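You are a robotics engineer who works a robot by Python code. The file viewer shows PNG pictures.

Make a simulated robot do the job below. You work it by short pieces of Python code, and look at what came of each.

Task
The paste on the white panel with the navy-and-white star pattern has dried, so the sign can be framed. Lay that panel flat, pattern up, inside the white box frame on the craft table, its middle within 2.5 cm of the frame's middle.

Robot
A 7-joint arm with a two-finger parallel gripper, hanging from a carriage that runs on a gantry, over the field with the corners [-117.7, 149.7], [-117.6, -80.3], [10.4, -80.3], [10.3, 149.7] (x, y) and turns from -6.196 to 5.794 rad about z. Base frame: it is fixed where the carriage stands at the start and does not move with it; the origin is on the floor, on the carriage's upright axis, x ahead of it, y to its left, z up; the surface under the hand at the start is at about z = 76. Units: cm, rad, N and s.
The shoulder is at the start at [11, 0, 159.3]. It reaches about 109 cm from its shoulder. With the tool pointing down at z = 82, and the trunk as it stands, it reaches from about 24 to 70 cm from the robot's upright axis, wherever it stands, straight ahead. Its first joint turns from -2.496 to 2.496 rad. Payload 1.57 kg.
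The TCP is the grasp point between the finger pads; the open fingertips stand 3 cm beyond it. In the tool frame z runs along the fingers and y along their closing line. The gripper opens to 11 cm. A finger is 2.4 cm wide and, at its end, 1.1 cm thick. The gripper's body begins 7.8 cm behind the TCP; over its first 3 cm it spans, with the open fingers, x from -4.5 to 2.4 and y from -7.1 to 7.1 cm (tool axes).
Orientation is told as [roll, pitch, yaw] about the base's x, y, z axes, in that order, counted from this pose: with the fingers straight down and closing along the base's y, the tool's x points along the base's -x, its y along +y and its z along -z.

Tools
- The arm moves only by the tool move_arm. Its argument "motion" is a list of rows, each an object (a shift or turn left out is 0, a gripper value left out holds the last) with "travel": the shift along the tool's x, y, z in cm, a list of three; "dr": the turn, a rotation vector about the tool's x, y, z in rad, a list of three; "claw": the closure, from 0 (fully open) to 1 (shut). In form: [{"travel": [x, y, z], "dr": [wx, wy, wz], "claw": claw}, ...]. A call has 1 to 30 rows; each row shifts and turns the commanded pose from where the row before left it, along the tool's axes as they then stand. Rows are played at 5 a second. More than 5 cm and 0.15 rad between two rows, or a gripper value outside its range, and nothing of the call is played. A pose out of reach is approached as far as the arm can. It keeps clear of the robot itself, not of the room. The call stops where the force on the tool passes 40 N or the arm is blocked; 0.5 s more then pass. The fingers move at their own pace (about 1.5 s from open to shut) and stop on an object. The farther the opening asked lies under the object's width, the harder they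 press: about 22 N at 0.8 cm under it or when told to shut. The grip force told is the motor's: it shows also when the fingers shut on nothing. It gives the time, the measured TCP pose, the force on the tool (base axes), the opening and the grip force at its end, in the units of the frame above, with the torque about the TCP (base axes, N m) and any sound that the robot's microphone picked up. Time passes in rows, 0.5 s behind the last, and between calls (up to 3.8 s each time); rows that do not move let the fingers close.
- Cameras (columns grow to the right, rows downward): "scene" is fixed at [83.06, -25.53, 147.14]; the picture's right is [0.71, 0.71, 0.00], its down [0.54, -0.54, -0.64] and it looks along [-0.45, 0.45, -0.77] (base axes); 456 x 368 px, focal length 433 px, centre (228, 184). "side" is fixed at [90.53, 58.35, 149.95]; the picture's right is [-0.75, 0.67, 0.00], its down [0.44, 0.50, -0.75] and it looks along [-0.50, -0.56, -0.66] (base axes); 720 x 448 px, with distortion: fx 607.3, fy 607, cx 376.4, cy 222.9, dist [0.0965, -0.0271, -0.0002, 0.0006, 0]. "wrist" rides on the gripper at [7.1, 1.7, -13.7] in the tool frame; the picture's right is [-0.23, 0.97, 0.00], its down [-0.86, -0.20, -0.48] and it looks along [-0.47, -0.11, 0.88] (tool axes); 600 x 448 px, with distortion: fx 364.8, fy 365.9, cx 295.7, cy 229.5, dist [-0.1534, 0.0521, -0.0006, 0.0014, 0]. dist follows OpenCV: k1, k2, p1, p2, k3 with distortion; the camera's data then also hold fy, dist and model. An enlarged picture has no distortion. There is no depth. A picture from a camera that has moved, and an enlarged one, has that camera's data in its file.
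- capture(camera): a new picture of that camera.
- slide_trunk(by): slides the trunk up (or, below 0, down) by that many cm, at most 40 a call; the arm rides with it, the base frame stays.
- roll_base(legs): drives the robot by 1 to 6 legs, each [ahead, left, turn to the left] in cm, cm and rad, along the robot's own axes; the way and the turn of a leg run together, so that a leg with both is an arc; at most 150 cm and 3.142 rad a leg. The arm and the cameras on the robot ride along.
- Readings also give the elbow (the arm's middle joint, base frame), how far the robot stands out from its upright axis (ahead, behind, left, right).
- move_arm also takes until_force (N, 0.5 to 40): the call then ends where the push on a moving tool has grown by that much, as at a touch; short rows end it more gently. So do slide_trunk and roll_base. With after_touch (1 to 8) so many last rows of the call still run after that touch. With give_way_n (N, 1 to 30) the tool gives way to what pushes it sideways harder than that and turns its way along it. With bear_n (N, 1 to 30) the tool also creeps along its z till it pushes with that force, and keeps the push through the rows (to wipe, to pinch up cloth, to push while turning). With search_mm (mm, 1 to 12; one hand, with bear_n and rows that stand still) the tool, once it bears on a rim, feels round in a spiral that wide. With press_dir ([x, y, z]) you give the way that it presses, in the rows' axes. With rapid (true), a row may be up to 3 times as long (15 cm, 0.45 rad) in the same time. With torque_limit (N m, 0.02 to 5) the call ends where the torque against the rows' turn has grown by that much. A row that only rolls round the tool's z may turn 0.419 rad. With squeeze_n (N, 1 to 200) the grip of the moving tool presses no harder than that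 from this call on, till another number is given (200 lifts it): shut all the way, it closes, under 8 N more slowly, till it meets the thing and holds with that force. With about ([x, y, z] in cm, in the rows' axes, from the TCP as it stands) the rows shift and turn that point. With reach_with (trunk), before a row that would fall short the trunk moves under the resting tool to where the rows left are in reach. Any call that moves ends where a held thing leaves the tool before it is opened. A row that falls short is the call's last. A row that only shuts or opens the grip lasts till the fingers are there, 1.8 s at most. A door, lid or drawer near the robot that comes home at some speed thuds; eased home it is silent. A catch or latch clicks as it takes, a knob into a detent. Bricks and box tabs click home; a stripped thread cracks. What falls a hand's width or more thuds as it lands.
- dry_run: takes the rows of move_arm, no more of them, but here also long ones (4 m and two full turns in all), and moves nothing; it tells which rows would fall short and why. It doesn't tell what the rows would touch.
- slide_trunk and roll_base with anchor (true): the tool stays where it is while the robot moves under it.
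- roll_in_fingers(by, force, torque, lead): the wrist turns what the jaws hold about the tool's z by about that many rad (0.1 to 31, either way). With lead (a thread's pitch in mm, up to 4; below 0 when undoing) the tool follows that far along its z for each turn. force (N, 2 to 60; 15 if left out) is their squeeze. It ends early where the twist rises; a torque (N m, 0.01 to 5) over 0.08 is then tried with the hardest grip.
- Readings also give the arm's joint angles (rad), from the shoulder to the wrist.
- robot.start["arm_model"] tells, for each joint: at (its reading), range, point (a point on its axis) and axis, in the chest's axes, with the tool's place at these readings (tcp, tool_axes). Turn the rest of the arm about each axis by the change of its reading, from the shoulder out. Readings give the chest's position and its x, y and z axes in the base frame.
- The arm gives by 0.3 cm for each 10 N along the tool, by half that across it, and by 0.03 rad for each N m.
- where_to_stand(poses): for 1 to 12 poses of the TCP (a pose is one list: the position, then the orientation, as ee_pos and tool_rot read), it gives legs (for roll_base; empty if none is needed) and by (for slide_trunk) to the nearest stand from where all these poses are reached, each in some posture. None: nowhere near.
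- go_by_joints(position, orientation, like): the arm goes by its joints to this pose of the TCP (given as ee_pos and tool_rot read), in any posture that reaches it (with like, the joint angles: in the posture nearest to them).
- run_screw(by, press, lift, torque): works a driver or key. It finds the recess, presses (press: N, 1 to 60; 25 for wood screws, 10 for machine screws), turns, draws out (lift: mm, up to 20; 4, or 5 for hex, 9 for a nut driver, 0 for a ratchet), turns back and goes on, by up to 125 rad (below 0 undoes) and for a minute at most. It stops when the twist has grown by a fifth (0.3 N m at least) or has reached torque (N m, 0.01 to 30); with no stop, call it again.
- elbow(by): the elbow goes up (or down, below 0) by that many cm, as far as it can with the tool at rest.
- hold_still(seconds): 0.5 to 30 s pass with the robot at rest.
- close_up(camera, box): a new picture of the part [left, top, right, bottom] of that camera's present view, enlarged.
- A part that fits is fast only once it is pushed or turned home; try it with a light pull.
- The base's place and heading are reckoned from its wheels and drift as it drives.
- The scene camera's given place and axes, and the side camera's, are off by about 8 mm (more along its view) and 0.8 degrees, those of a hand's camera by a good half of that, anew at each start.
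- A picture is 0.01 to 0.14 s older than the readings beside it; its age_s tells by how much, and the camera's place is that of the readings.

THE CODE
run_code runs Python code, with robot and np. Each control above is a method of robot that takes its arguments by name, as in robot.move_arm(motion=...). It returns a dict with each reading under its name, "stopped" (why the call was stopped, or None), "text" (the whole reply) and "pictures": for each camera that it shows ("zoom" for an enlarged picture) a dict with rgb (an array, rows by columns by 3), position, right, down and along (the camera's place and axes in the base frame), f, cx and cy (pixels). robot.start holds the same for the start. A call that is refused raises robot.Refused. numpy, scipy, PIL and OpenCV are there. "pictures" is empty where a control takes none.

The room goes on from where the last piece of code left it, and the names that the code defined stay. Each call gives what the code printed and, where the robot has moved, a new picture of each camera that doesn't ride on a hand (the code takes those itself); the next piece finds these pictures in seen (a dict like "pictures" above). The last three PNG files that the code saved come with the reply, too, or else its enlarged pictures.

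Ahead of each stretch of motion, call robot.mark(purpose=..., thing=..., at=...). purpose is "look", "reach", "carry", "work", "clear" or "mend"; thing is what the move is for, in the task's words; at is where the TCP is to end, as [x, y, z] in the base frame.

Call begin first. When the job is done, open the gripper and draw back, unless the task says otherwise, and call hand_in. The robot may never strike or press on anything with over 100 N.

Request:
begin()

```text
The code runs in /workdir/runs/start0.
time_s: 0.0
ee_pos: [52.0, 40.04, 104.89]
tool_rot: [0.0, 0.001, 0.001]
force: [0.5, -0.2, 0.0]
torque: [0.02, -0.01, -0.01]
opening: 10.99
grip_force: 0.1
joint angles: [-0.19, 0.251, -0.524, 0.286, -0.799, -0.686, 0.609]
elbow: [34.52, 27.7, 128.84]
trunk travel left (down, up): [-52.6, 6.9]
robot x, y, heading: [0.46, 0.25, -0.006]
stands out: [58.8, 14.0, 47.1, 10.0]
chest position: [0.07, 0.06, 150.73]
chest axes: [[1.0, 0.0, 0.0], [0.0, 1.0, 0.0], [0.0, 0.0, 1.0]]
at 0 s; pictures: scene, side
```

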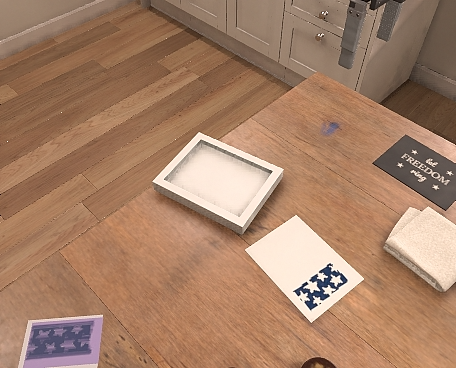

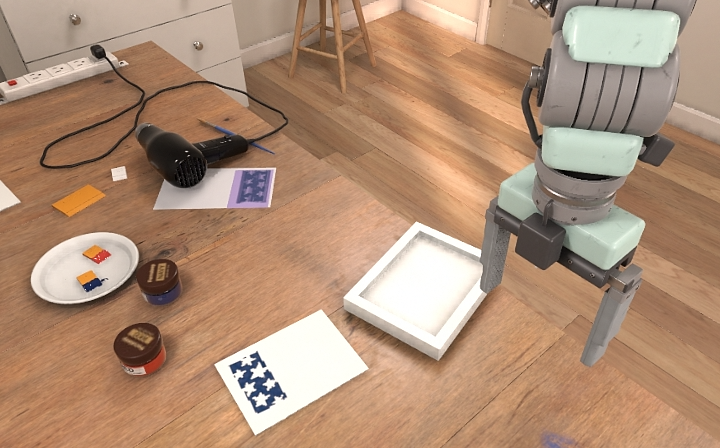

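```python
from PIL import Image
print(robot.start.keys())
for k,v in robot.start.items():
    if k not in('pictures',): print(k,v)
for k,p in robot.start['pictures'].items():
    print(k,{a:b for a,b in p.items() if a!='rgb'})
z1=robot.close_up(camera='scene',box=[230,200,380,335])
z2=robot.close_up(camera='side',box=[200,295,385,445])
z3=robot.capture(camera='wrist')
print(z1['text'])
def sv(r,n):
    p=list(r['pictures'].values())[0]
    Image.fromarray(p['rgb']).save(n); print(n,{a:b for a,b in p.items() if a!='rgb'},p['rgb'].shape); return p
p1=sv(z1,'a.png');p2=sv(z2,'b.png');pw0=sv(z3,'c.png')
```

```text
dict_keys(['stopped', 'text', 'time_s', 'ee_pos', 'tool_rot', 'force', 'torque', 'opening', 'grip_force', 'joint angles', 'elbow', 'trunk travel left (down, up)', 'robot x, y, heading', 'stands out', 'chest position', 'chest axes', 'pictures', 'arm_model'])
stopped None
text time_s: 0.0
ee_pos: [52.0, 40.04, 104.89]
tool_rot: [0.0, 0.001, 0.001]
force: [0.5, -0.2, 0.0]
torque: [0.02, -0.01, -0.01]
opening: 10.99
grip_force: 0.1
joint angles: [-0.19, 0.251, -0.524, 0.286, -0.799, -0.686, 0.609]
elbow: [34.52, 27.7, 128.84]
trunk travel left (down, up): [-52.6, 6.9]
robot x, y, heading: [0.46, 0.25, -0.006]
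stands out: [58.8, 14.0, 47.1, 10.0]
chest position: [0.07, 0.06, 150.73]
chest axes: [[1.0, 0.0, 0.0], [0.0, 1.0, 0.0], [0.0, 0.0, 1.0]]
time_s 0.0
ee_pos [52.0, 40.04, 104.89]
tool_rot [0.0, 0.001, 0.001]
force [0.5, -0.2, 0.0]
torque [0.02, -0.01, -0.01]
opening 10.99
grip_force 0.1
joint angles [-0.19, 0.251, -0.524, 0.286, -0.799, -0.686, 0.609]
elbow [34.52, 27.7, 128.84]
trunk travel left (down, up) [-52.6, 6.9]
robot x, y, heading [0.46, 0.25, -0.006]
stands out [58.8, 14.0, 47.1, 10.0]
chest position [0.07, 0.06, 150.73]
chest axes [[1.0, 0.0, 0.0], [0.0, 1.0, 0.0], [0.0, 0.0, 1.0]]
arm_model {'at': [-0.18989, 0.25063, -0.52395, 0.28571, -0.79901, -0.68661, 0.60999], 'range': [[-2.46091, 2.46091], [-0.41888, 0.64577], [-0.62832, 0.62832], [-0.29671, 0.64577], [-2.86234, 2.86234], [-0.68068, 0.68068], [-3.00197, 3.00197]], 'point': [[11.0, 0.0, 8.5], [15.66, 0.9, -12.02], [23.2, 5.66, -20.9], [34.43, 27.69, -22.09], [39.14, 30.98, -19.03], [52.04, 39.99, -22.58], [52.04, 39.99, -28.58]], 'axis': [[0.0, 0.0, -1.0], [0.5664, -2.946, 0.0], [-1.4348, -0.2759, -1.3657], [2.7011, -1.5145, -2.5319], [0.7237, 0.5055, 0.4697], [1.7183, -2.4591, -0.0011], [-0.0004, 0.0002, -1.0]], 'slides': [False, False, False, False, False, False, False], 'tcp': [52.03, 40.0, -45.88], 'tool_axes': [[-1.0, 0.0, 0.0004], [0.0, 1.0, 0.0002], [-0.0004, 0.0002, -1.0]]}
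scene {'position': array([ 83.06, -25.53, 147.14]), 'right': array([0.7076, 0.7066, 0.    ]), 'down': array([ 0.542 , -0.5428, -0.6416]), 'along': array([-0.4533,  0.454 , -0.7671]), 'f': 433.0, 'cx': 228.0, 'cy': 184.0, 'age_s': 0.035}
wrist {'position': array([ 44.79,  41.58, 118.57]), 'right': array([2.271e-01, 9.739e-01, 8.000e-04]), 'down': array([ 0.8557, -0.1998,  0.4775]), 'along': array([ 0.4652, -0.1077, -0.8787]), 'f': 364.8, 'cx': 295.7, 'cy': 229.5, 'fy': 365.9, 'dist': array([-0.1534,  0.0521, -0.0006,  0.0014,  0.    ]), 'model': 'radial', 'age_s': 0.034}
side {'position': array([ 90.53,  58.35, 149.95]), 'right': array([-0.7461,  0.6658,  0.    ]), 'down': array([ 0.4423,  0.4957, -0.7474]), 'along': array([-0.4977, -0.5577, -0.6643]), 'f': 607.3, 'cx': 376.4, 'cy': 222.9, 'fy': 607.0, 'dist': array([ 0.0965, -0.0271, -0.0002,  0.0006,  0.    ]), 'model': 'radial', 'age_s': 0.047}
2.73 times; it has an f, cx and cy of its own
a.png {'position': array([ 83.06, -25.53, 147.14]), 'right': array([0.7076, 0.7066, 0.    ]), 'down': array([ 0.542 , -0.5428, -0.6416]), 'along': array([-0.4533,  0.454 , -0.7671]), 'f': 1180.2, 'cx': 18.1, 'cy': -43.6, 'age_s': 0.035} (368, 456, 3)
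b.png {'position': array([ 90.53,  58.35, 149.95]), 'right': array([-0.7461,  0.6658,  0.    ]), 'down': array([ 0.4423,  0.4957, -0.7474]), 'along': array([-0.4977, -0.5577, -0.6643]), 'f': 1845.2, 'cx': 612.5, 'cy': -217.4, 'age_s': 0.047} (450, 720, 3)
c.png {'position': array([ 44.79,  41.58, 118.57]), 'right': array([2.271e-01, 9.739e-01, 8.000e-04]), 'down': array([ 0.8557, -0.1998,  0.4775]), 'along': array([ 0.4652, -0.1077, -0.8787]), 'f': 364.8, 'cx': 295.7, 'cy': 229.5, 'fy': 365.9, 'dist': array([-0.1534,  0.0521, -0.0006,  0.0014,  0.    ]), 'model': 'radial', 'age_s': 0.034} (448, 600, 3)
at 0 s; pictures: a.png, b.png, c.png
```

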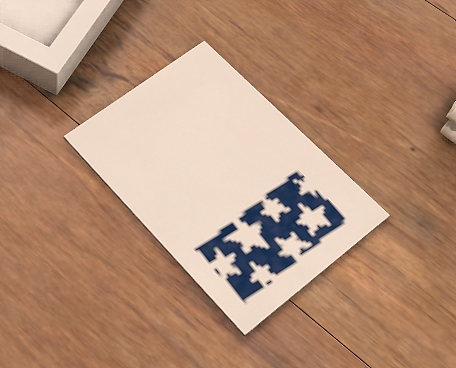

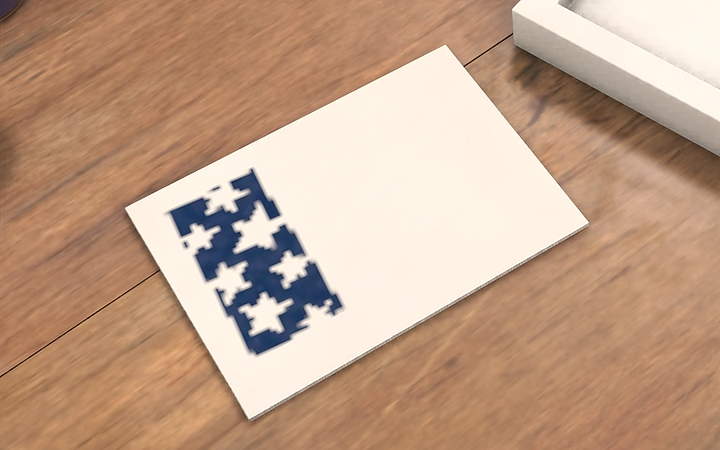

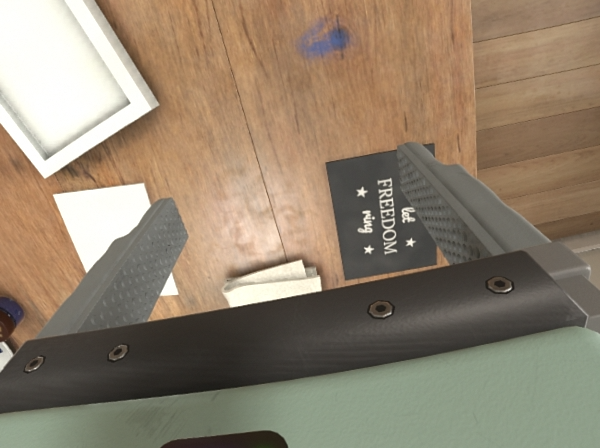

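```python
import cv2
def ray(p,u,v):
    if 'dist' in p and p.get('dist') is not None:
        K=np.array([[p['f'],0,p['cx']],[0,p.get('fy',p['f']),p['cy']],[0,0,1]])
        x,y=cv2.undistortPoints(np.array([[[u,v]]],float),K,np.array(p['dist']))[0,0]
    else:
        x=(u-p['cx'])/p['f'];y=(v-p['cy'])/p.get('fy',p['f'])
    d=np.array(p['along'])+x*np.array(p['right'])+y*np.array(p['down'])
    return np.array(p['position'],float),d/np.linalg.norm(d)
def onz(p,u,v,z):
    o,d=ray(p,u,v);return o+d*(z-o[2])/d[2]
def tri(*rs):
    A=np.zeros((3,3));b=np.zeros(3)
    for o,d in rs:
        M=np.eye(3)-np.outer(d,d);A+=M;b+=M@o
    x=np.linalg.solve(A,b)
    return x,[np.linalg.norm(np.cross(x-o,d)) for o,d in rs]
def proj(p,X):
    d=np.array(X,float)-p['position']
    c=np.array([d@p['right'],d@p['down'],d@p['along']])
    K=np.array([[p['f'],0,p['cx']],[0,p.get('fy',p['f']),p['cy']],[0,0,1]])
    return cv2.projectPoints(c.reshape(1,3),np.zeros(3),np.zeros(3),K,np.array(p.get('dist',np.zeros(5)),float))[0].ravel()
np.set_printoptions(precision=2,suppress=True)
A=[(205,41),(64,136),(246,332),(389,214)]
B=[(588,222),(445,45),(125,208),(249,417)]
for a,b in zip(A,B):
    print(tri(ray(p1,*a),ray(p2,*b)),onz(p1,*a,76.3),onz(p2,*b,76.3))
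p3=sv(robot.close_up(camera='scene',box=[145,120,295,240]),'a.png')
p4=sv(robot.close_up(camera='side',box=[330,215,510,365]),'b.png')
p5=sv(robot.close_up(camera='side',box=[230,380,310,440]),'c.png')
```

```text
(array([57.32, 19.65, 77.33]), [np.float64(0.21143265221067958), np.float64(0.2114326522106654)]) [56.71 20.38 76.3 ] [57.09 19.13 76.3 ]
(array([55.61,  6.64, 77.27]), [np.float64(0.26920056535324377), np.float64(0.26920056535323555)]) [54.94  7.15 76.3 ] [55.45  6.01 76.3 ]
(array([72.97,  4.49, 77.22]), [np.float64(0.28666180718063167), np.float64(0.28666180718063716)]) [72.55  4.93 76.3 ] [73.05  3.83 76.3 ]
(array([74.61, 17.41, 77.21]), [np.float64(0.2308296410035462), np.float64(0.2308296410035368)]) [74.27 18.01 76.3 ] [74.65 16.9  76.3 ]
a.png {'position': array([ 83.06, -25.53, 147.14]), 'right': array([0.71, 0.71, 0.  ]), 'down': array([ 0.54, -0.54, -0.64]), 'along': array([-0.45,  0.45, -0.77]), 'f': 1316.2, 'cx': 252.3, 'cy': 196.2, 'age_s': 0.035} (368, 456, 3)
b.png {'position': array([ 90.53,  58.35, 149.95]), 'right': array([-0.75,  0.67,  0.  ]), 'down': array([ 0.44,  0.5 , -0.75]), 'along': array([-0.5 , -0.56, -0.66]), 'f': 1830.9, 'cx': 229.5, 'cy': 23.7, 'age_s': 0.047} (450, 720, 3)
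c.png {'position': array([ 90.53,  58.35, 149.95]), 'right': array([-0.75,  0.67,  0.  ]), 'down': array([ 0.44,  0.5 , -0.75]), 'along': array([-0.5 , -0.56, -0.66]), 'f': 4629.6, 'cx': 1161.9, 'cy': -1185.5, 'age_s': 0.047} (450, 720, 3)
at 0 s; pictures: a.png, b.png, c.png
```

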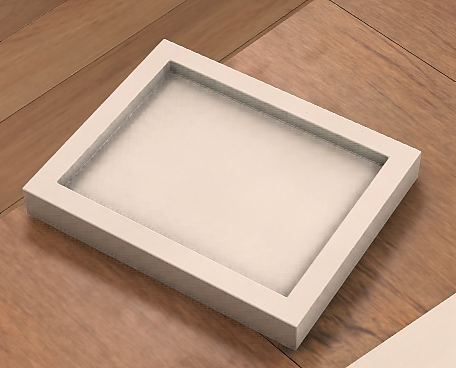

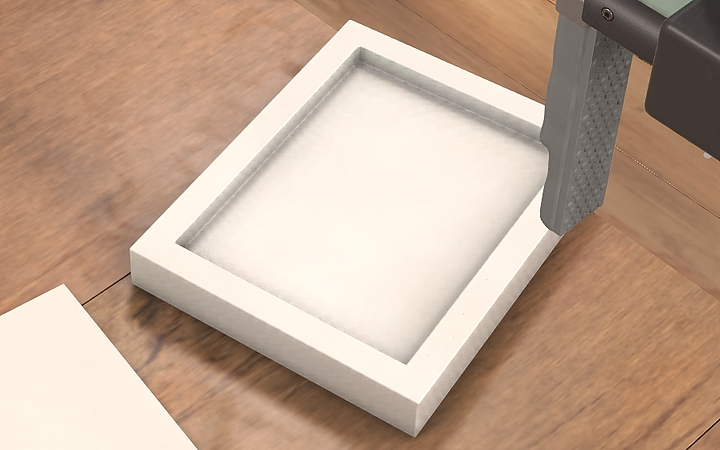

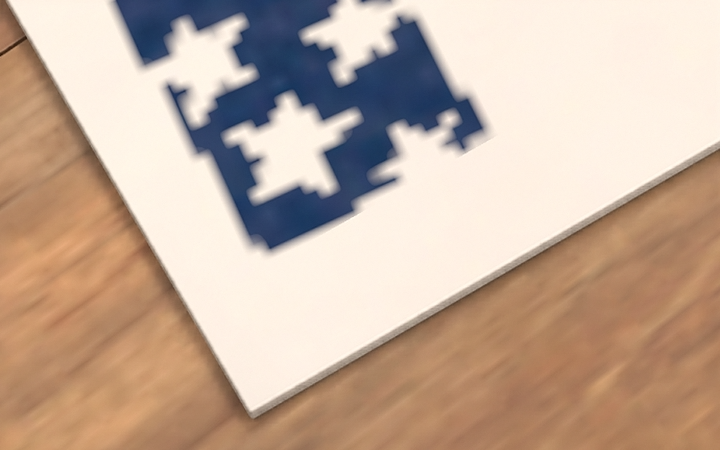

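```python
S=robot.start['pictures']['scene'];D=robot.start['pictures']['side']
print('outer top')
for a,b in [((23,188),(351,19)),((297,324),(130,248)),((421,151),(418,402))]:
    print(tri(ray(p3,*a),ray(p4,*b)))
print('outer bottom')
for a,b in [((296,351),(132,283)),((418,177),(415,437))]:
    print(tri(ray(p3,*a),ray(p4,*b)))
print('inner top')
for a,b in [((57,182),(360,46)),((287,297),(175,242)),((389,157),(407,365))]:
    print(tri(ray(p3,*a),ray(p4,*b)))
print(onz(p3,164,39,80),onz(p3,170,60,80))
print('wrist')
print(tri(ray(p3,421,151),ray(p4,418,402),ray(pw0,152,107)))
print(tri(ray(p3,297,324),ray(p4,130,248),ray(pw0,42,172)))
for uv in [(54,194),(144,183),(177,294)]: print(onz(pw0,*uv,76.3),onz(pw0,*uv,77.2))
print('table edges')
for z in (76,77):
    print('scene',[onz(S,*uv,z) for uv in [(317,72),(219,138),(150,187),(58,251),(0,290),(456,148)]])
    print('side',[onz(D,*uv,z) for uv in [(152,41),(343,177),(410,223),(581,314),(720,410)]])
    print('wrist',[onz(pw0,*uv,z) for uv in [(471,0),(477,170)]])
Image.fromarray(S['rgb']).resize((1368,1104),Image.LANCZOS).save('a.png')
Image.fromarray(D['rgb']).resize((1440,896),Image.LANCZOS).save('b.png')
p6=sv(robot.close_up(camera='wrist',box=[0,0,300,300]),'c.png')
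```

```text
outer top
(array([32.27,  3.84, 79.94]), [np.float64(0.2288500555400755), np.float64(0.22885005554008508)])
(array([52.85,  8.87, 79.9 ]), [np.float64(0.29614060381339885), np.float64(0.29614060381339463)])
(array([48.91, 25.21, 79.88]), [np.float64(0.23521805601052168), np.float64(0.23521805601052476)])
outer bottom
(array([52.86,  8.81, 77.07]), [np.float64(0.2273968262338038), np.float64(0.22739682623381632)])
(array([48.92, 25.26, 77.16]), [np.float64(0.20656147332918617), np.float64(0.20656147332917799)])
inner top
(array([33.46,  5.79, 79.89]), [np.float64(0.24727472271771553), np.float64(0.24727472271770584)])
(array([50.87,  9.99, 79.75]), [np.float64(0.23876996778164927), np.float64(0.23876996778165793)])
(array([47.68, 23.31, 79.79]), [np.float64(0.2409806879628599), np.float64(0.2409806879628512)])
[28.07 20.31 80.  ] [30.01 19.12 80.  ]
wrist
(array([48.26, 25.21, 79.34]), [np.float64(0.4636139259781281), np.float64(0.6101332906182803), np.float64(0.7210523868375478)])
(array([51.97,  8.69, 79.18]), [np.float64(0.6473288370370698), np.float64(0.8485929389011738), np.float64(1.0718422297157322)])
[54.58  6.1  76.3 ] [54.37  6.86 77.2 ]
[56.28 19.17 76.3 ] [56.03 19.64 77.2 ]
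[73.79 16.63 76.3 ] [73.17 17.16 77.2 ]
table edges
scene [array([30.04, 62.  , 76.  ]), array([29.56, 25.05, 76.  ]), array([29.86,  4.25, 76.  ]), array([ 29.91, -17.93,  76.  ]), array([ 29.7 , -29.45,  76.  ]), array([70.52, 61.3 , 76.  ])]
side [array([ 31.13, -98.79,  76.  ]), array([ 30.9 , -18.51,  76.  ]), array([30.55,  0.39, 76.  ]), array([25.62, 33.28, 76.  ]), array([26.02, 54.54, 76.  ])]
wrist [array([44.76, 60.59, 76.  ]), array([64.23, 60.64, 76.  ])]
scene [array([30.78, 60.77, 77.  ]), array([30.32, 24.34, 77.  ]), array([30.6 ,  3.83, 77.  ]), array([ 30.66, -18.03,  77.  ]), array([ 30.45, -29.4 ,  77.  ]), array([70.7 , 60.08, 77.  ])]
side [array([ 31.93, -96.67,  77.  ]), array([ 31.71, -17.47,  77.  ]), array([31.36,  1.17, 77.  ]), array([26.5 , 33.62, 77.  ]), array([26.89, 54.59, 77.  ])]
wrist [array([44.76, 60.14, 77.  ]), array([63.77, 60.19, 77.  ])]
c.png {'position': array([ 44.79,  41.58, 118.57]), 'right': array([0.23, 0.97, 0.  ]), 'down': array([ 0.86, -0.2 ,  0.48]), 'along': array([ 0.47, -0.11, -0.88]), 'f': 485.4, 'cx': 464.1, 'cy': 343.0, 'age_s': 0.034} (447, 600, 3)
at 0 s; pictures: a.png, b.png, c.png
```

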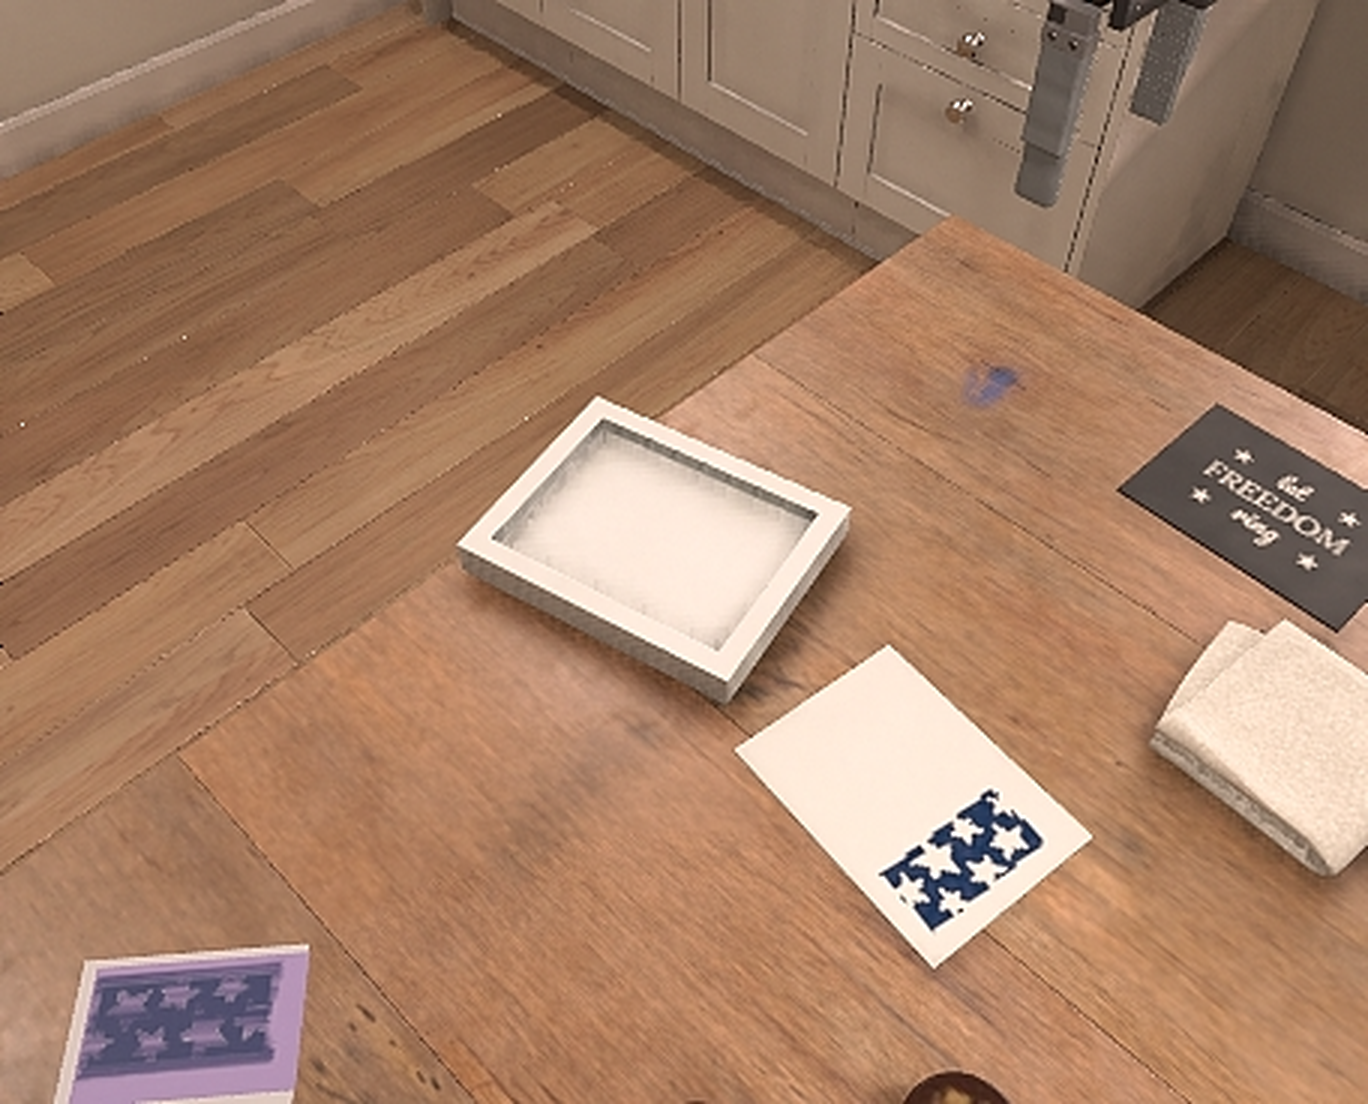

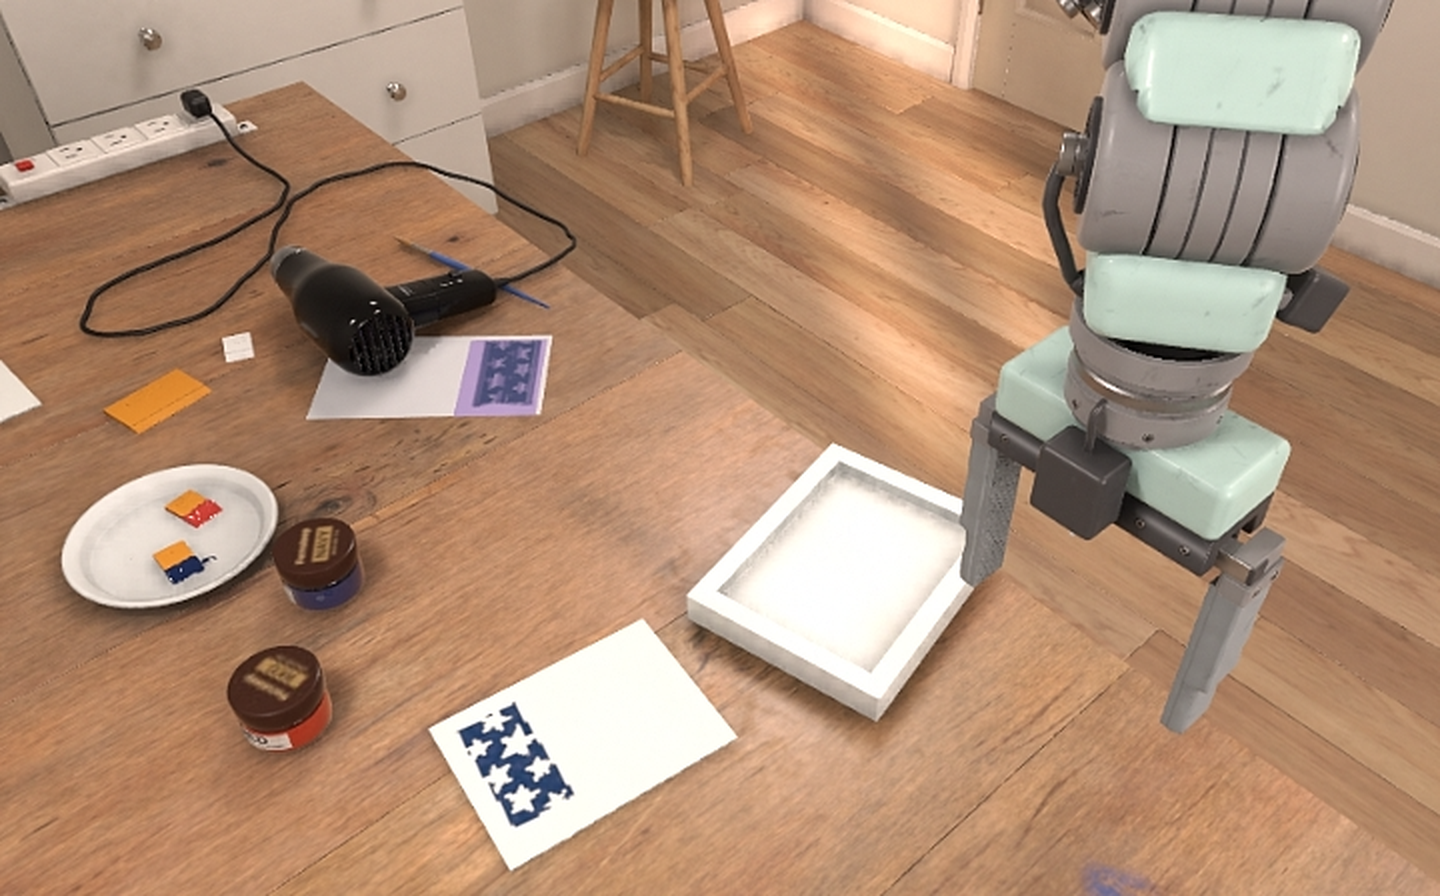

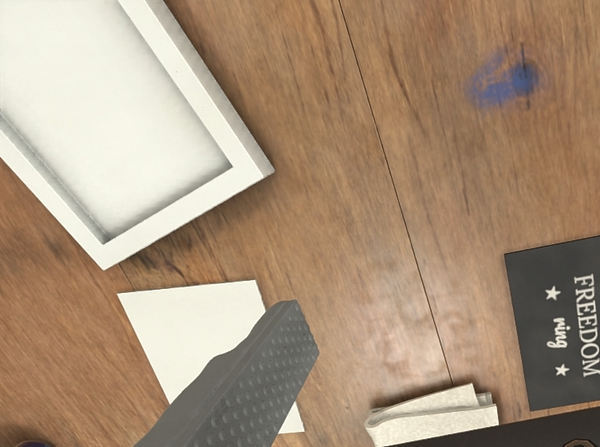

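```python
q1=sv(robot.close_up(camera='side',box=[385,215,465,265]),'a.png')
q2=sv(robot.close_up(camera='wrist',box=[20,80,170,190]),'b.png')
q3=sv(robot.close_up(camera='side',box=[460,190,680,375]),'c.png')
for n,uv in dict(bluejar=(163,295),redjar=(143,364),stencil1=(276,168),stencil2=(271,207),stencil3=(153,209),plate=(138,262)).items(): print(n,onz(D,*uv,76.8))
for n,uv in dict(t1=(384,248),t2=(410,215),t3=(443,292),sign=(373,163)).items(): print(n,onz(S,*uv,76.8))
```

```text
a.png {'position': array([ 90.53,  58.35, 149.95]), 'right': array([-0.75,  0.67,  0.  ]), 'down': array([ 0.44,  0.5 , -0.75]), 'along': array([-0.5 , -0.56, -0.66]), 'f': 5465.8, 'cx': -76.8, 'cy': 70.9, 'age_s': 0.047} (450, 720, 3)
b.png {'position': array([ 44.79,  41.58, 118.57]), 'right': array([0.23, 0.97, 0.  ]), 'down': array([ 0.86, -0.2 ,  0.48]), 'along': array([ 0.47, -0.11, -0.88]), 'f': 1230.7, 'cx': 1033.1, 'cy': 569.5, 'age_s': 0.034} (447, 600, 3)
c.png {'position': array([ 90.53,  58.35, 149.95]), 'right': array([-0.75,  0.67,  0.  ]), 'down': array([ 0.44,  0.5 , -0.75]), 'along': array([-0.5 , -0.56, -0.66]), 'f': 1486.0, 'cx': -104.7, 'cy': 80.3, 'age_s': 0.047} (450, 720, 3)
bluejar [ 72.37 -12.73  76.8 ]
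redjar [80.49 -2.62 76.8 ]
stencil1 [ 39.72 -28.92  76.8 ]
stencil2 [ 47.41 -19.46  76.8 ]
stencil3 [ 63.82 -33.28  76.8 ]
plate [ 71.97 -22.23  76.8 ]
t1 [73.41 25.75 76.8 ]
t2 [72.93 36.08 76.8 ]
t3 [85.58 25.26 76.8 ]
sign [59.87 42.99 76.8 ]
at 0 s; pictures: a.png, b.png, c.png
```

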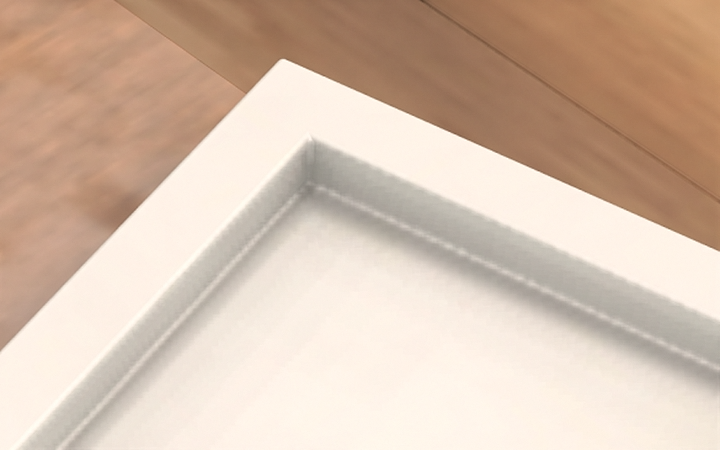

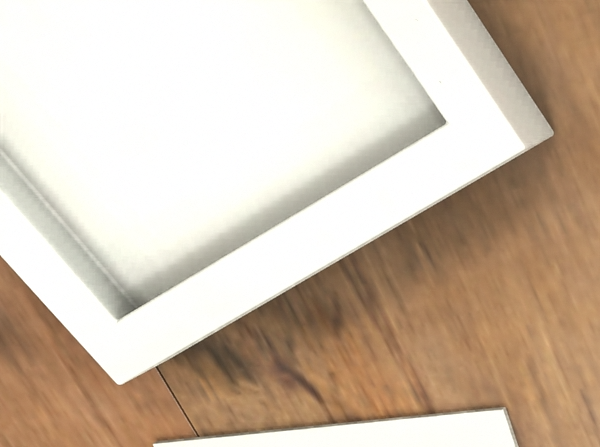

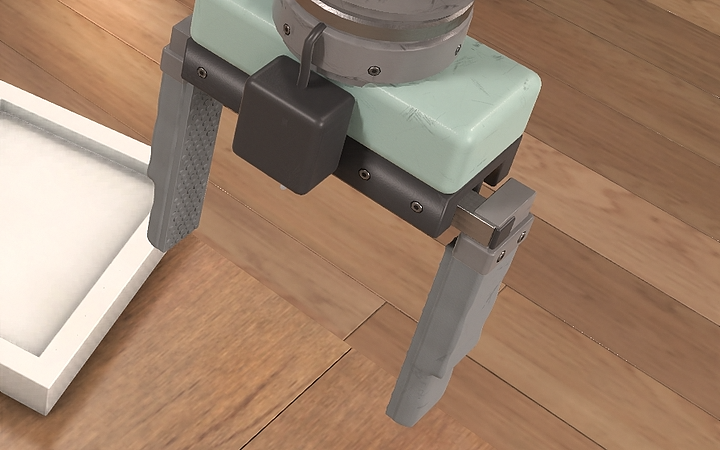

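```python
from scipy.spatial.transform import Rotation as Ro, Slerp
R0=np.diag([-1.,1,-1])
def R_of(rpy): return Ro.from_euler('xyz',rpy).as_matrix()@R0
def rpy_of(R): return Ro.from_matrix(R@R0).as_euler('xyz')
h=np.pi/2
sets={
'yup':[[63.5,12,79.3,0,0,-h-.127],[35.3,-7,79.3,0,0,-h],[20,-7,76.2,h,0,-h],[26,-7,76.2,h,0,-h],[30,12,82,h-.2,0,-h+.24]],
'ydown':[[63.5,12,79.3,0,0,h-.127],[35.3,-7,79.3,0,0,h],[20,-7,76.2,-h,0,h],[26,-7,76.2,-h,0,h],[30,12,82,-h+.2,0,h+.24]],
'slide':[[63.5,12,79.3,0,0,-h-.127],[35.3,-7,79.3,0,0,-h]],
'slide0':[[63.5,12,79.3,0,0,-.127],[35.3,-7,79.3,0,0,0]],
'hor':[[20,-7,76.2,h,0,-h],[26,-7,76.2,h,0,-h],[30,12,82,h-.2,0,-h+.24]]}
for k,v in sets.items():
    r=robot.where_to_stand(poses=v);print(k,r['text'])
q4=sv(robot.close_up(camera='side',box=[90,245,290,385]),'a.png')
```

```text
yup legs: [[0.0, 15.0, 0.0]]
by: -20.0
ydown legs: [[0.0, 15.0, 0.0]]
by: -20.0
slide legs: []
by: -10.0
slide0 legs: []
by: -10.0
hor legs: []
by: -20.0
a.png {'position': array([ 90.53,  58.35, 149.95]), 'right': array([-0.75,  0.67,  0.  ]), 'down': array([ 0.44,  0.5 , -0.75]), 'along': array([-0.5 , -0.56, -0.66]), 'f': 1965.0, 'cx': 953.3, 'cy': -70.5, 'age_s': 0.047} (450, 720, 3)
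at 0 s; pictures: scene, side, a.png
```

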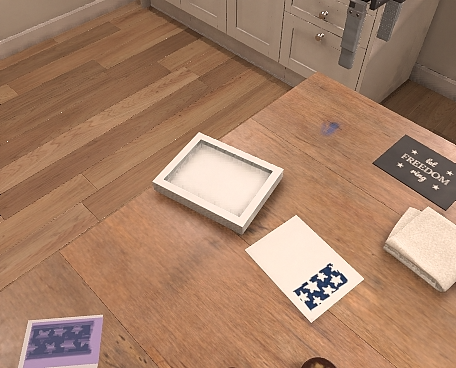

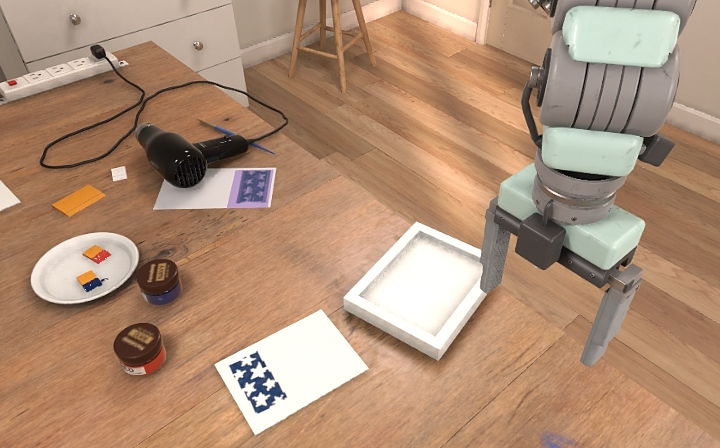

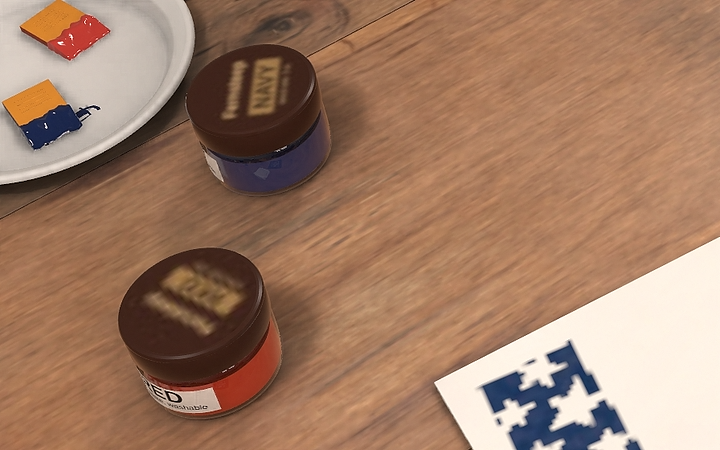

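```python
print('blue',onz(q4,265,148,76.9),'red',onz(q4,211,361,76.9))
from scipy.optimize import least_squares
am=robot.start['arm_model']
at=np.array(am['at']);rng=np.array(am['range']);pts=np.array(am['point']);axs=np.array(am['axis']);nrm=np.linalg.norm(axs,axis=1)
def rv(w):
    return cv2.Rodrigues(np.array(w,float))[0]
def fk(q,full=False):
    R=np.eye(3);t=np.zeros(3);P=[]
    for i in range(7):
        P.append(R@pts[i]+t)
        Ri=rv(axs[i]*(q[i]-at[i]))
        t=t+R@(pts[i]-Ri@pts[i]);R=R@Ri
    p=R@np.array(am['tcp'])+t;Rt=R@np.array(am['tool_axes']).T
    return (p,Rt,np.array(P)) if full else (p,Rt)
mid=rng.mean(1);half=(rng[:,1]-rng[:,0])/2
def ik(p,R,chest,q0,w=0.3):
    def f(q):
        a,b=fk(q)
        return np.r_[a+chest-p,30*cv2.Rodrigues(b@R.T)[0].ravel(),w*((q-mid)/half)**3]
    s=least_squares(f,np.clip(q0,rng[:,0]+1e-3,rng[:,1]-1e-3),bounds=(rng[:,0],rng[:,1]),max_nfev=40)
    return s.x,np.linalg.norm(s.fun[:6])
import time
def path(keys,n=4):
    out=[]
    for a,b in zip(keys[:-1],keys[1:]):
        sl=Slerp([0,1],Ro.from_matrix([R_of(a[3:]),R_of(b[3:])]))
        for s in np.linspace(0,1,n+1)[1:]:
            out.append((np.array(a[:3])*(1-s)+np.array(b[:3])*s,sl(s).as_matrix()))
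    return out
t0=time.time()
for bx,by_,bz in [(0,15,-20),(-10,0,-20),(-20,0,-20),(-20,0,-30),(-30,0,-30),(-20,-20,-20),(-20,-20,-30),(-30,-10,-40),(-10,-25,-20)]:
    chest=np.array([bx,by_,150.73+bz]);q=at.copy();print(bx,by_,bz)
    keys=[[52+bx,40+by_,95,0,0,0]]+sets['yup']
    for i,(p,R) in enumerate(path(keys)):
        q,e=ik(p,R,chest,q)
        if i%4==3: print('  ',p,(q-mid)/half,round(e,2),'elbow',fk(q,1)[2][3]+chest)
print(time.time()-t0)
```

```text
blue [ 72.24 -13.57  76.9 ] red [80.06 -3.41 76.9 ]
0 15 -20
   [63.5 12.  79.3] [-0.04  0.61  0.24 -0.46  0.03 -0.56  0.49] 0.0 elbow [ 51.07  15.04 119.87]
   [35.3 -7.  79.3] [ 0.11  0.64  0.84 -0.94  0.15 -0.21 -0.05] 0.02 elbow [ 35.06  -8.73 124.02]
   [20.  -7.  76.2] [ 0.85  0.16  0.28 -0.67  0.29 -0.89 -0.58] 0.0 elbow [ -8.81 -10.24  96.71]
   [26.  -7.  76.2] [ 0.82  0.14  0.24 -0.74  0.33 -0.83 -0.61] 0.0 elbow [ -5.29 -11.91  95.53]
   [30. 12. 82.] [ 0.51  0.    0.64 -1.    0.33 -0.89 -0.83] 3.74 elbow [  6.08 -11.69  95.99]
-10 0 -20
   [63.5 12.  79.3] [-0.    0.42 -0.16  0.05 -0.04 -0.86  0.62] 2.5 elbow [ 40.05   8.18 109.01]
   [35.3 -7.  79.3] [-0.09  0.66  0.73 -0.89  0.11 -0.24  0.2 ] 0.01 elbow [ 35.5   -7.27 124.08]
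   [20.  -7.  76.2] [ 0.82 -0.04  0.33 -0.85  0.31 -0.75 -0.76] 0.0 elbow [-14.45 -18.97  90.12]
   [26.  -7.  76.2] [ 0.83 -0.08  0.2  -0.89  0.35 -0.67 -0.78] 0.01 elbow [-11.37 -18.41  87.75]
   [30. 12. 82.] [ 1.   -0.29  0.44 -1.    0.33 -0.32 -0.99] 2.95 elbow [-12.9   -0.22  86.33]
-20 0 -20
   [63.5 12.  79.3] [ 0.01  0.43 -0.16  0.05 -0.03 -0.8   0.61] 10.22 elbow [ 30.45   7.11 109.7 ]
   [35.3 -7.  79.3] [-0.09  0.64  0.55 -0.64  0.06 -0.44  0.34] 0.0 elbow [ 28.33  -2.63 122.45]
   [20.  -7.  76.2] [ 0.49 -0.63  0.37  0.42  0.8  -0.65 -0.25] 0.0 elbow [-18.01   4.3   87.03]
   [26.  -7.  76.2] [ 0.5  -0.59  0.18  0.47  0.7  -0.63 -0.2 ] 0.0 elbow [-12.73   5.23  84.8 ]
   [30. 12. 82.] [ 0.29 -0.72 -0.28  0.93  0.39 -0.6   0.04] 0.01 elbow [-11.21  16.4   88.34]
-20 0 -30
   [63.5 12.  79.3] [ 0.01  0.53 -0.16  0.05 -0.03 -0.88  0.61] 8.79 elbow [ 31.41   7.14 105.15]
   [35.3 -7.  79.3] [-0.13  0.82  0.62 -0.67 -0.02 -0.51  0.38] 0.0 elbow [ 25.34  -2.27 121.04]
   [20.  -7.  76.2] [-0.4  -0.16  0.64 -0.98  0.21  0.89  0.92] 0.01 elbow [11.39  7.57 81.98]
   [26.  -7.  76.2] [-0.37 -0.06  0.71 -0.89  0.14  0.82  0.86] 0.01 elbow [15.21  7.69 85.63]
   [30. 12. 82.] [-0.55  0.25  0.91 -1.   -0.01  0.67  0.77] 0.01 elbow [13.77 22.36 99.92]
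-30 0 -30
   [63.5 12.  79.3] [ 0.01  0.52 -0.16  0.05 -0.02 -0.81  0.61] 16.74 elbow [ 21.54   6.3  105.04]
   [35.3 -7.  79.3] [ 0.11  0.76 -0.1  -0.52 -0.   -0.62  0.47] 0.0 elbow [ 20.65  -4.84 118.17]
   [20.  -7.  76.2] [-0.26  0.02  0.88 -1.    1.   -1.   -0.24] 15.86 elbow [ 9.09 -0.33 91.8 ]
   [26.  -7.  76.2] [-0.24  0.08  0.85 -1.    1.   -1.   -0.27] 11.27 elbow [10.41  0.04 92.77]
   [30. 12. 82.] [-0.49  0.12  1.   -1.    1.   -0.82 -0.21] 9.9 elbow [ 6.18 15.57 97.56]
-20 -20 -20
   [63.5 12.  79.3] [-0.1   0.43 -0.16  0.05 -0.03 -0.76  0.69] 14.82 elbow [ 27.52  -3.3  109.97]
   [35.3 -7.  79.3] [-0.27  0.63  0.54 -0.6   0.06 -0.47  0.49] 0.0 elbow [ 26.    -6.13 121.95]
   [20.  -7.  76.2] [-0.56  0.03  0.4  -0.84  0.35  0.67  0.72] 0.0 elbow [ 3.19  4.59 93.08]
   [26.  -7.  76.2] [-0.52  0.05  0.47 -0.76  0.31  0.62  0.69] 0.0 elbow [ 7.2   3.1  94.61]
   [30. 12. 82.] [-0.56  0.34  0.53 -0.76  0.19  0.46  0.6 ] 0.0 elbow [  8.28  11.49 107.53]
-20 -20 -30
   [63.5 12.  79.3] [-0.1   0.52 -0.16  0.05 -0.03 -0.84  0.7 ] 13.4 elbow [ 28.37  -3.05 105.11]
   [35.3 -7.  79.3] [-0.3   0.8   0.61 -0.64 -0.01 -0.54  0.52] 0.0 elbow [ 23.3   -6.97 120.42]
   [20.  -7.  76.2] [-0.86  0.02  0.81 -1.    0.35  0.4   0.78] 1.4 elbow [-7.44  8.03 90.21]
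   [26.  -7.  76.2] [-0.6   0.15  0.7  -0.96  0.24  0.63  0.76] 0.01 elbow [ 7.4   6.61 92.14]
   [30. 12. 82.] [-0.59  0.51  0.71 -0.89  0.12  0.47  0.59] 0.0 elbow [  8.91  11.17 107.58]
-30 -10 -40
   [63.5 12.  79.3] [-0.03  0.61 -0.16  0.05 -0.02 -0.86  0.65] 18.09 elbow [20.73  0.87 99.96]
   [35.3 -7.  79.3] [-0.13  0.86  0.35 -0.44 -0.02 -0.76  0.48] 0.0 elbow [ 16.78  -4.83 113.29]
   [20.  -7.  76.2] [-0.55  0.14  1.   -1.    0.07  0.68  0.83] 0.58 elbow [ 3.83  9.15 87.99]
   [26.  -7.  76.2] [-0.37  0.36  0.83 -0.97 -0.01  0.74  0.71] 0.01 elbow [12.05  3.24 92.6 ]
   [30. 12. 82.] [-0.45  0.74  0.79 -0.94 -0.06  0.45  0.56] 0.01 elbow [  8.32   9.28 107.93]
-10 -25 -20
   [63.5 12.  79.3] [-0.14  0.43 -0.16  0.05 -0.03 -0.8   0.73] 9.54 elbow [ 35.18  -4.09 109.65]
   [35.3 -7.  79.3] [-0.37  0.66  0.65 -0.8   0.08 -0.32  0.5 ] 0.0 elbow [ 32.21  -6.74 123.86]
   [20.  -7.  76.2] [-0.59  0.07  0.17 -0.9   0.45  0.74  0.71] 0.01 elbow [ 6.26  3.37 92.4 ]
   [26.  -7.  76.2] [-0.6   0.08  0.32 -0.86  0.4   0.68  0.69] 0.01 elbow [ 9.54  2.97 93.95]
   [30. 12. 82.] [-0.65  0.35  0.49 -0.82  0.29  0.49  0.57] 0.0 elbow [  9.94  10.27 107.68]
5.44540810585022
at 0 s; pictures: none, as the robot has not moved
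```

```python
def follow(keys,chest,q,n=4,verbose=False):
    worst=0;emax=0;Q=[]
    for i,(p,R) in enumerate(path(keys,n)):
        q,e=ik(p,R,chest,q);Q.append(q)
        worst=max(worst,np.abs((q-mid)/half).max());emax=max(emax,e)
        if verbose and i%n==n-1: print('  ',p,(q-mid)/half,round(e,2),'elbow',fk(q,1)[2][3]+chest)
    return worst,emax,Q
t0=time.time()
for bz in (-10,-15,-20):
    print(bz)
    follow([[52,40,104.9+bz,0,0,0],[63,12,79.3,0,0,-h-.127],[61,0,79.3,0,0,-h],[35,-7,79.3,0,0,-h],[33,-7,83,0,0,-h]],np.array([0,0,150.73+bz]),at.copy(),verbose=True)
hor=[[20,-7,76.2,h,0,-h],[20,-7,76.2,h,0,-h],[26,-7,76.2,h,0,-h],[26,-7,84,h,0,-h],[30,12,81,h-.2,0,-h+.24],[26,11,82,h-.55,0,-h+.24]]
seeds={'A':mid+half*np.array([-.5,0,.4,-.8,.3,.6,.7]),'B':mid+half*np.array([.3,-.6,-.2,.7,-.4,.6,.7]),'C':mid+half*np.array([.5,-.6,.2,.5,.7,-.6,-.2])}
for bx,by_,bz in [(-15,0,-15),(-20,0,-15),(-25,0,-15),(-30,0,-15),(-20,0,-20),(-30,0,-20),(-35,0,-20),(-40,0,-20),(-30,-10,-20),(-25,-10,-15)]:
    for k,s in seeds.items():
        w,e,Q=follow(hor,np.array([bx,by_,150.73+bz]),s,n=1)
        print(bx,by_,bz,k,round(w,2),round(e,2),(Q[1]-mid)/half,(Q[3]-mid)/half)
print(time.time()-t0)
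```

```text
-10
   [63.  12.  79.3] [ 0.15  0.3  -0.62 -0.18 -0.18 -0.67  0.69] 0.0 elbow [ 47.97   6.14 116.8 ]
   [61.   0.  79.3] [-0.06  0.45  0.23 -0.39  0.06 -0.51  0.46] 0.0 elbow [ 50.25   2.18 121.08]
   [35.  -7.  79.3] [-0.2   0.27  1.   -1.    0.48 -0.36 -0.15] 3.09 elbow [ 41.99  -4.34 122.26]
   [33. -7. 83.] [-0.13  0.41  1.   -1.    0.35 -0.27 -0.1 ] 5.0 elbow [ 41.79  -8.85 127.  ]
-15
   [63.  12.  79.3] [ 0.12  0.1  -0.76  0.32 -0.3  -0.93  0.55] 0.01 elbow [ 41.91  13.3  106.49]
   [61.   0.  79.3] [ 0.19  0.03 -0.8   0.47 -0.35 -0.96  0.37] 0.01 elbow [ 41.91   9.53 105.17]
   [35.  -7.  79.3] [ 0.21 -0.15 -1.    1.   -0.54 -0.93  0.01] 2.71 elbow [ 37.77  13.35 105.74]
   [33. -7. 83.] [ 0.2  -0.06 -1.    1.   -0.61 -0.97 -0.01] 4.92 elbow [ 39.59  12.77 107.59]
-20
   [63.  12.  79.3] [ 0.11  0.12 -0.81  0.4  -0.34 -1.    0.52] 0.01 elbow [ 41.75  15.06 103.46]
   [61.   0.  79.3] [ 0.19  0.07 -0.9   0.5  -0.4  -1.    0.35] 0.01 elbow [ 42.44  10.8  103.46]
   [35.  -7.  79.3] [ 0.18 -0.02 -1.    1.   -0.63 -0.99 -0.  ] 3.95 elbow [ 40.13  13.25 103.67]
   [33. -7. 83.] [ 0.17  0.06 -1.    1.   -0.69 -1.   -0.02] 5.69 elbow [ 41.34  13.43 105.79]
-15 0 -15 A 1.0 0.01 [-0.39 -0.26  0.44 -0.58  0.29  0.69  0.75] [-0.5   0.04  0.49 -0.83  0.16  0.67  0.75]
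-15 0 -15 B 0.97 0.02 [ 0.08 -0.62  0.39  0.66  0.11  0.15  0.55] [-0.03 -0.56  0.41  0.67  0.64  0.01  0.06]
-15 0 -15 C 0.97 0.01 [ 0.54 -0.59  0.25  0.3   0.72 -0.74 -0.29] [ 0.19 -0.66  0.12  0.64  0.65 -0.32 -0.12]
-20 0 -15 A 0.93 0.01 [-0.34 -0.21  0.48 -0.51  0.24  0.65  0.73] [-0.44  0.09  0.5  -0.76  0.11  0.63  0.72]
-20 0 -15 B 1.0 0.24 [ 0.05 -0.55  0.44  0.61  0.2   0.14  0.5 ] [ 0.01 -0.5   0.31  0.61  0.67 -0.08 -0.  ]
-20 0 -15 C 1.0 0.93 [ 0.51 -0.55  0.13  0.3   0.68 -0.69 -0.29] [ 0.22 -0.61 -0.03  0.73  0.49 -0.39  0.  ]
-25 0 -15 A 0.87 0.0 [-0.24 -0.12  0.47 -0.44  0.15  0.62  0.69] [-0.36  0.15  0.47 -0.7   0.06  0.59  0.68]
-25 0 -15 B 1.0 0.33 [ 0.03 -0.47  0.45  0.56  0.23  0.12  0.48] [ 0.22 -0.56 -0.2   0.71  0.42 -0.44  0.01]
-25 0 -15 C 1.0 0.33 [ 0.49 -0.52  0.01  0.28  0.65 -0.65 -0.29] [ 0.22 -0.56 -0.2   0.71  0.42 -0.44  0.01]
-30 0 -15 A 0.81 0.0 [-0.17 -0.05  0.42 -0.37  0.09  0.57  0.66] [-0.29  0.2   0.4  -0.64  0.02  0.54  0.65]
-30 0 -15 B 1.0 1.86 [ 0.31 -0.39 -0.47  0.3  -0.55  0.37  0.77] [ 0.09 -0.39 -0.71  0.4  -0.75  0.19  0.89]
-30 0 -15 C 1.0 0.01 [ 0.49 -0.47 -0.11  0.22  0.61 -0.62 -0.31] [ 0.22 -0.49 -0.3   0.65  0.37 -0.44  0.01]
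-20 0 -20 A 1.0 0.01 [-0.35 -0.14  0.54 -0.67  0.2   0.72  0.78] [-0.48  0.13  0.62 -0.86  0.08  0.66  0.75]
-20 0 -20 B 1.0 2.52 [ 0.13 -0.59  0.44  0.81  0.15  0.01  0.53] [-0.07 -0.49  0.51  0.63  0.82  0.06 -0.05]
-20 0 -20 C 1.0 4.42 [ 0.5  -0.59  0.18  0.47  0.7  -0.63 -0.2 ] [ 0.29 -0.71 -0.24  0.9   0.4  -0.57  0.03]
-30 0 -20 A 0.87 0.0 [-0.18  0.04  0.47 -0.55  0.06  0.66  0.69] [-0.34  0.26  0.53 -0.72  0.    0.56  0.68]
-30 0 -20 B 1.0 4.28 [ 0.3  -0.42 -0.57  0.42 -0.65  0.38  0.85] [ 0.08 -0.4  -0.79  0.47 -0.85  0.21  0.96]
-30 0 -20 C 1.0 2.72 [ 0.44 -0.49 -0.08  0.42  0.61 -0.56 -0.19] [ 0.21 -0.54 -0.5   0.82  0.28 -0.57  0.05]
-35 0 -20 A 0.81 0.0 [-0.11  0.11  0.38 -0.49  0.01  0.6   0.66] [-0.27  0.31  0.43 -0.66 -0.03  0.49  0.65]
-35 0 -20 B 1.0 4.99 [ 0.27 -0.35 -0.56  0.36 -0.62  0.31  0.83] [ 0.1  -0.33 -0.79  0.37 -0.84  0.17  0.96]
-35 0 -20 C 1.0 0.15 [ 0.43 -0.44 -0.2   0.36  0.57 -0.54 -0.21] [ 0.18 -0.41 -0.46  0.76  0.24 -0.51  0.11]
-40 0 -20 A 0.74 0.01 [-0.08  0.14  0.33 -0.4  -0.01  0.51  0.64] [-0.17  0.36  0.25 -0.6  -0.05  0.43  0.61]
-40 0 -20 B 1.0 5.43 [ 0.26 -0.26 -0.56  0.28 -0.58  0.26  0.8 ] [ 0.13 -0.25 -0.77  0.27 -0.81  0.12  0.94]
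-40 0 -20 C 0.94 0.01 [ 0.45 -0.39 -0.33  0.23  0.54 -0.52 -0.27] [ 0.18 -0.32 -0.49  0.66  0.22 -0.47  0.1 ]
-30 -10 -20 A 0.83 0.0 [-0.32  0.05  0.49 -0.6   0.16  0.61  0.68] [-0.41  0.31  0.49 -0.69  0.07  0.46  0.63]
-30 -10 -20 B 1.0 0.04 [-0.05 -0.44 -0.09  0.74 -0.19 -0.08  0.67] [-0.25 -0.29  0.02  0.83 -0.18 -0.42  0.67]
-30 -10 -20 C 1.0 0.92 [ 0.38 -0.59 -0.21  0.39  0.62 -0.53 -0.29] [ 0.1  -0.51 -0.64  0.74  0.24 -0.41  0.02]
-25 -10 -15 A 0.83 0.0 [-0.37 -0.08  0.45 -0.52  0.24  0.59  0.67] [-0.43  0.21  0.43 -0.67  0.13  0.5   0.63]
-25 -10 -15 B 1.0 1.74 [-0.   -0.48 -0.18  0.62 -0.22  0.08  0.66] [-0.09 -0.37 -0.7   0.48 -0.65  0.03  0.85]
-25 -10 -15 C 1.0 0.02 [ 0.45 -0.62 -0.09  0.25  0.66 -0.64 -0.37] [ 0.11 -0.54 -0.36  0.56  0.46 -0.29 -0.11]
5.958129167556763
at 0 s; pictures: none, as the robot has not moved
```

```python
def rows_between(p0,Ra,p1,Rb,step=4.5,rstep=0.14,n=None,claw=None):
    p0=np.array(p0,float);p1=np.array(p1,float)
    w=Ro.from_matrix(Ra.T@Rb).as_rotvec()
    if n is None: n=int(max(1,np.ceil(np.linalg.norm(p1-p0)/step),np.ceil(np.linalg.norm(w)/rstep)))
    return [(p0+(p1-p0)*(i+1)/n,Ra@rv(w*(i+1)/n),claw) for i in range(n)]
def to_rows(p,R,poses):
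    rows=[];p=np.array(p,float)
    for P in poses:
        pn,Rn=np.array(P[0],float),P[1]
        r={'travel':[float(x) for x in R.T@(pn-p)],'dr':[float(x) for x in Ro.from_matrix(R.T@Rn).as_rotvec()]}
        if len(P)>2 and P[2] is not None: r['claw']=float(P[2])
        rows.append(r);p,R=pn,Rn
    return rows
cur=robot.start
def pose(r): return np.array(r['ee_pos'],float),R_of(r['tool_rot'])
p,R=pose(cur)
for dz in (20,15):
    ks=[((62,12,83+dz),R_of([0,0,-.127])),((62,12,79.3+dz),R_of([0,0,-.127])),((61,1,79.3+dz),R_of([0,0,-.1])),((52,-6,79.3+dz),R_of([0,0,0])),((43,-7,79.3+dz),R0),((33,-7,79.3+dz),R0),((32,-7,82+dz),R0)]
    r=robot.dry_run(motion=to_rows(p,R,ks));print(r['text'],r.keys())
```

```text
would fall short: row 6, 7 (row 6: joint 3, 4 at its end (1 is at the shoulder); short by 8.5 cm and 0.0 rad; no clear posture reaches the last pose from here; it does with the tool turned by [-0.367, 0.367, 0.0] rad about the base axes; with reach_with the robot looks for a place from which the rows are in reach) dict_keys(['stopped', 'text', 'would fall short', 'pictures'])
would fall short: row 6, 7 (row 6: joint 3, 4 at its end (1 is at the shoulder); short by 5.4 cm and 0.0 rad; no clear posture reaches the last pose from here; it does with the tool turned by [0.0, 0.262, 0.0] rad about the base axes; with reach_with the robot looks for a place from which the rows are in reach) dict_keys(['stopped', 'text', 'would fall short', 'pictures'])
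at 0 s; pictures: scene, side
```

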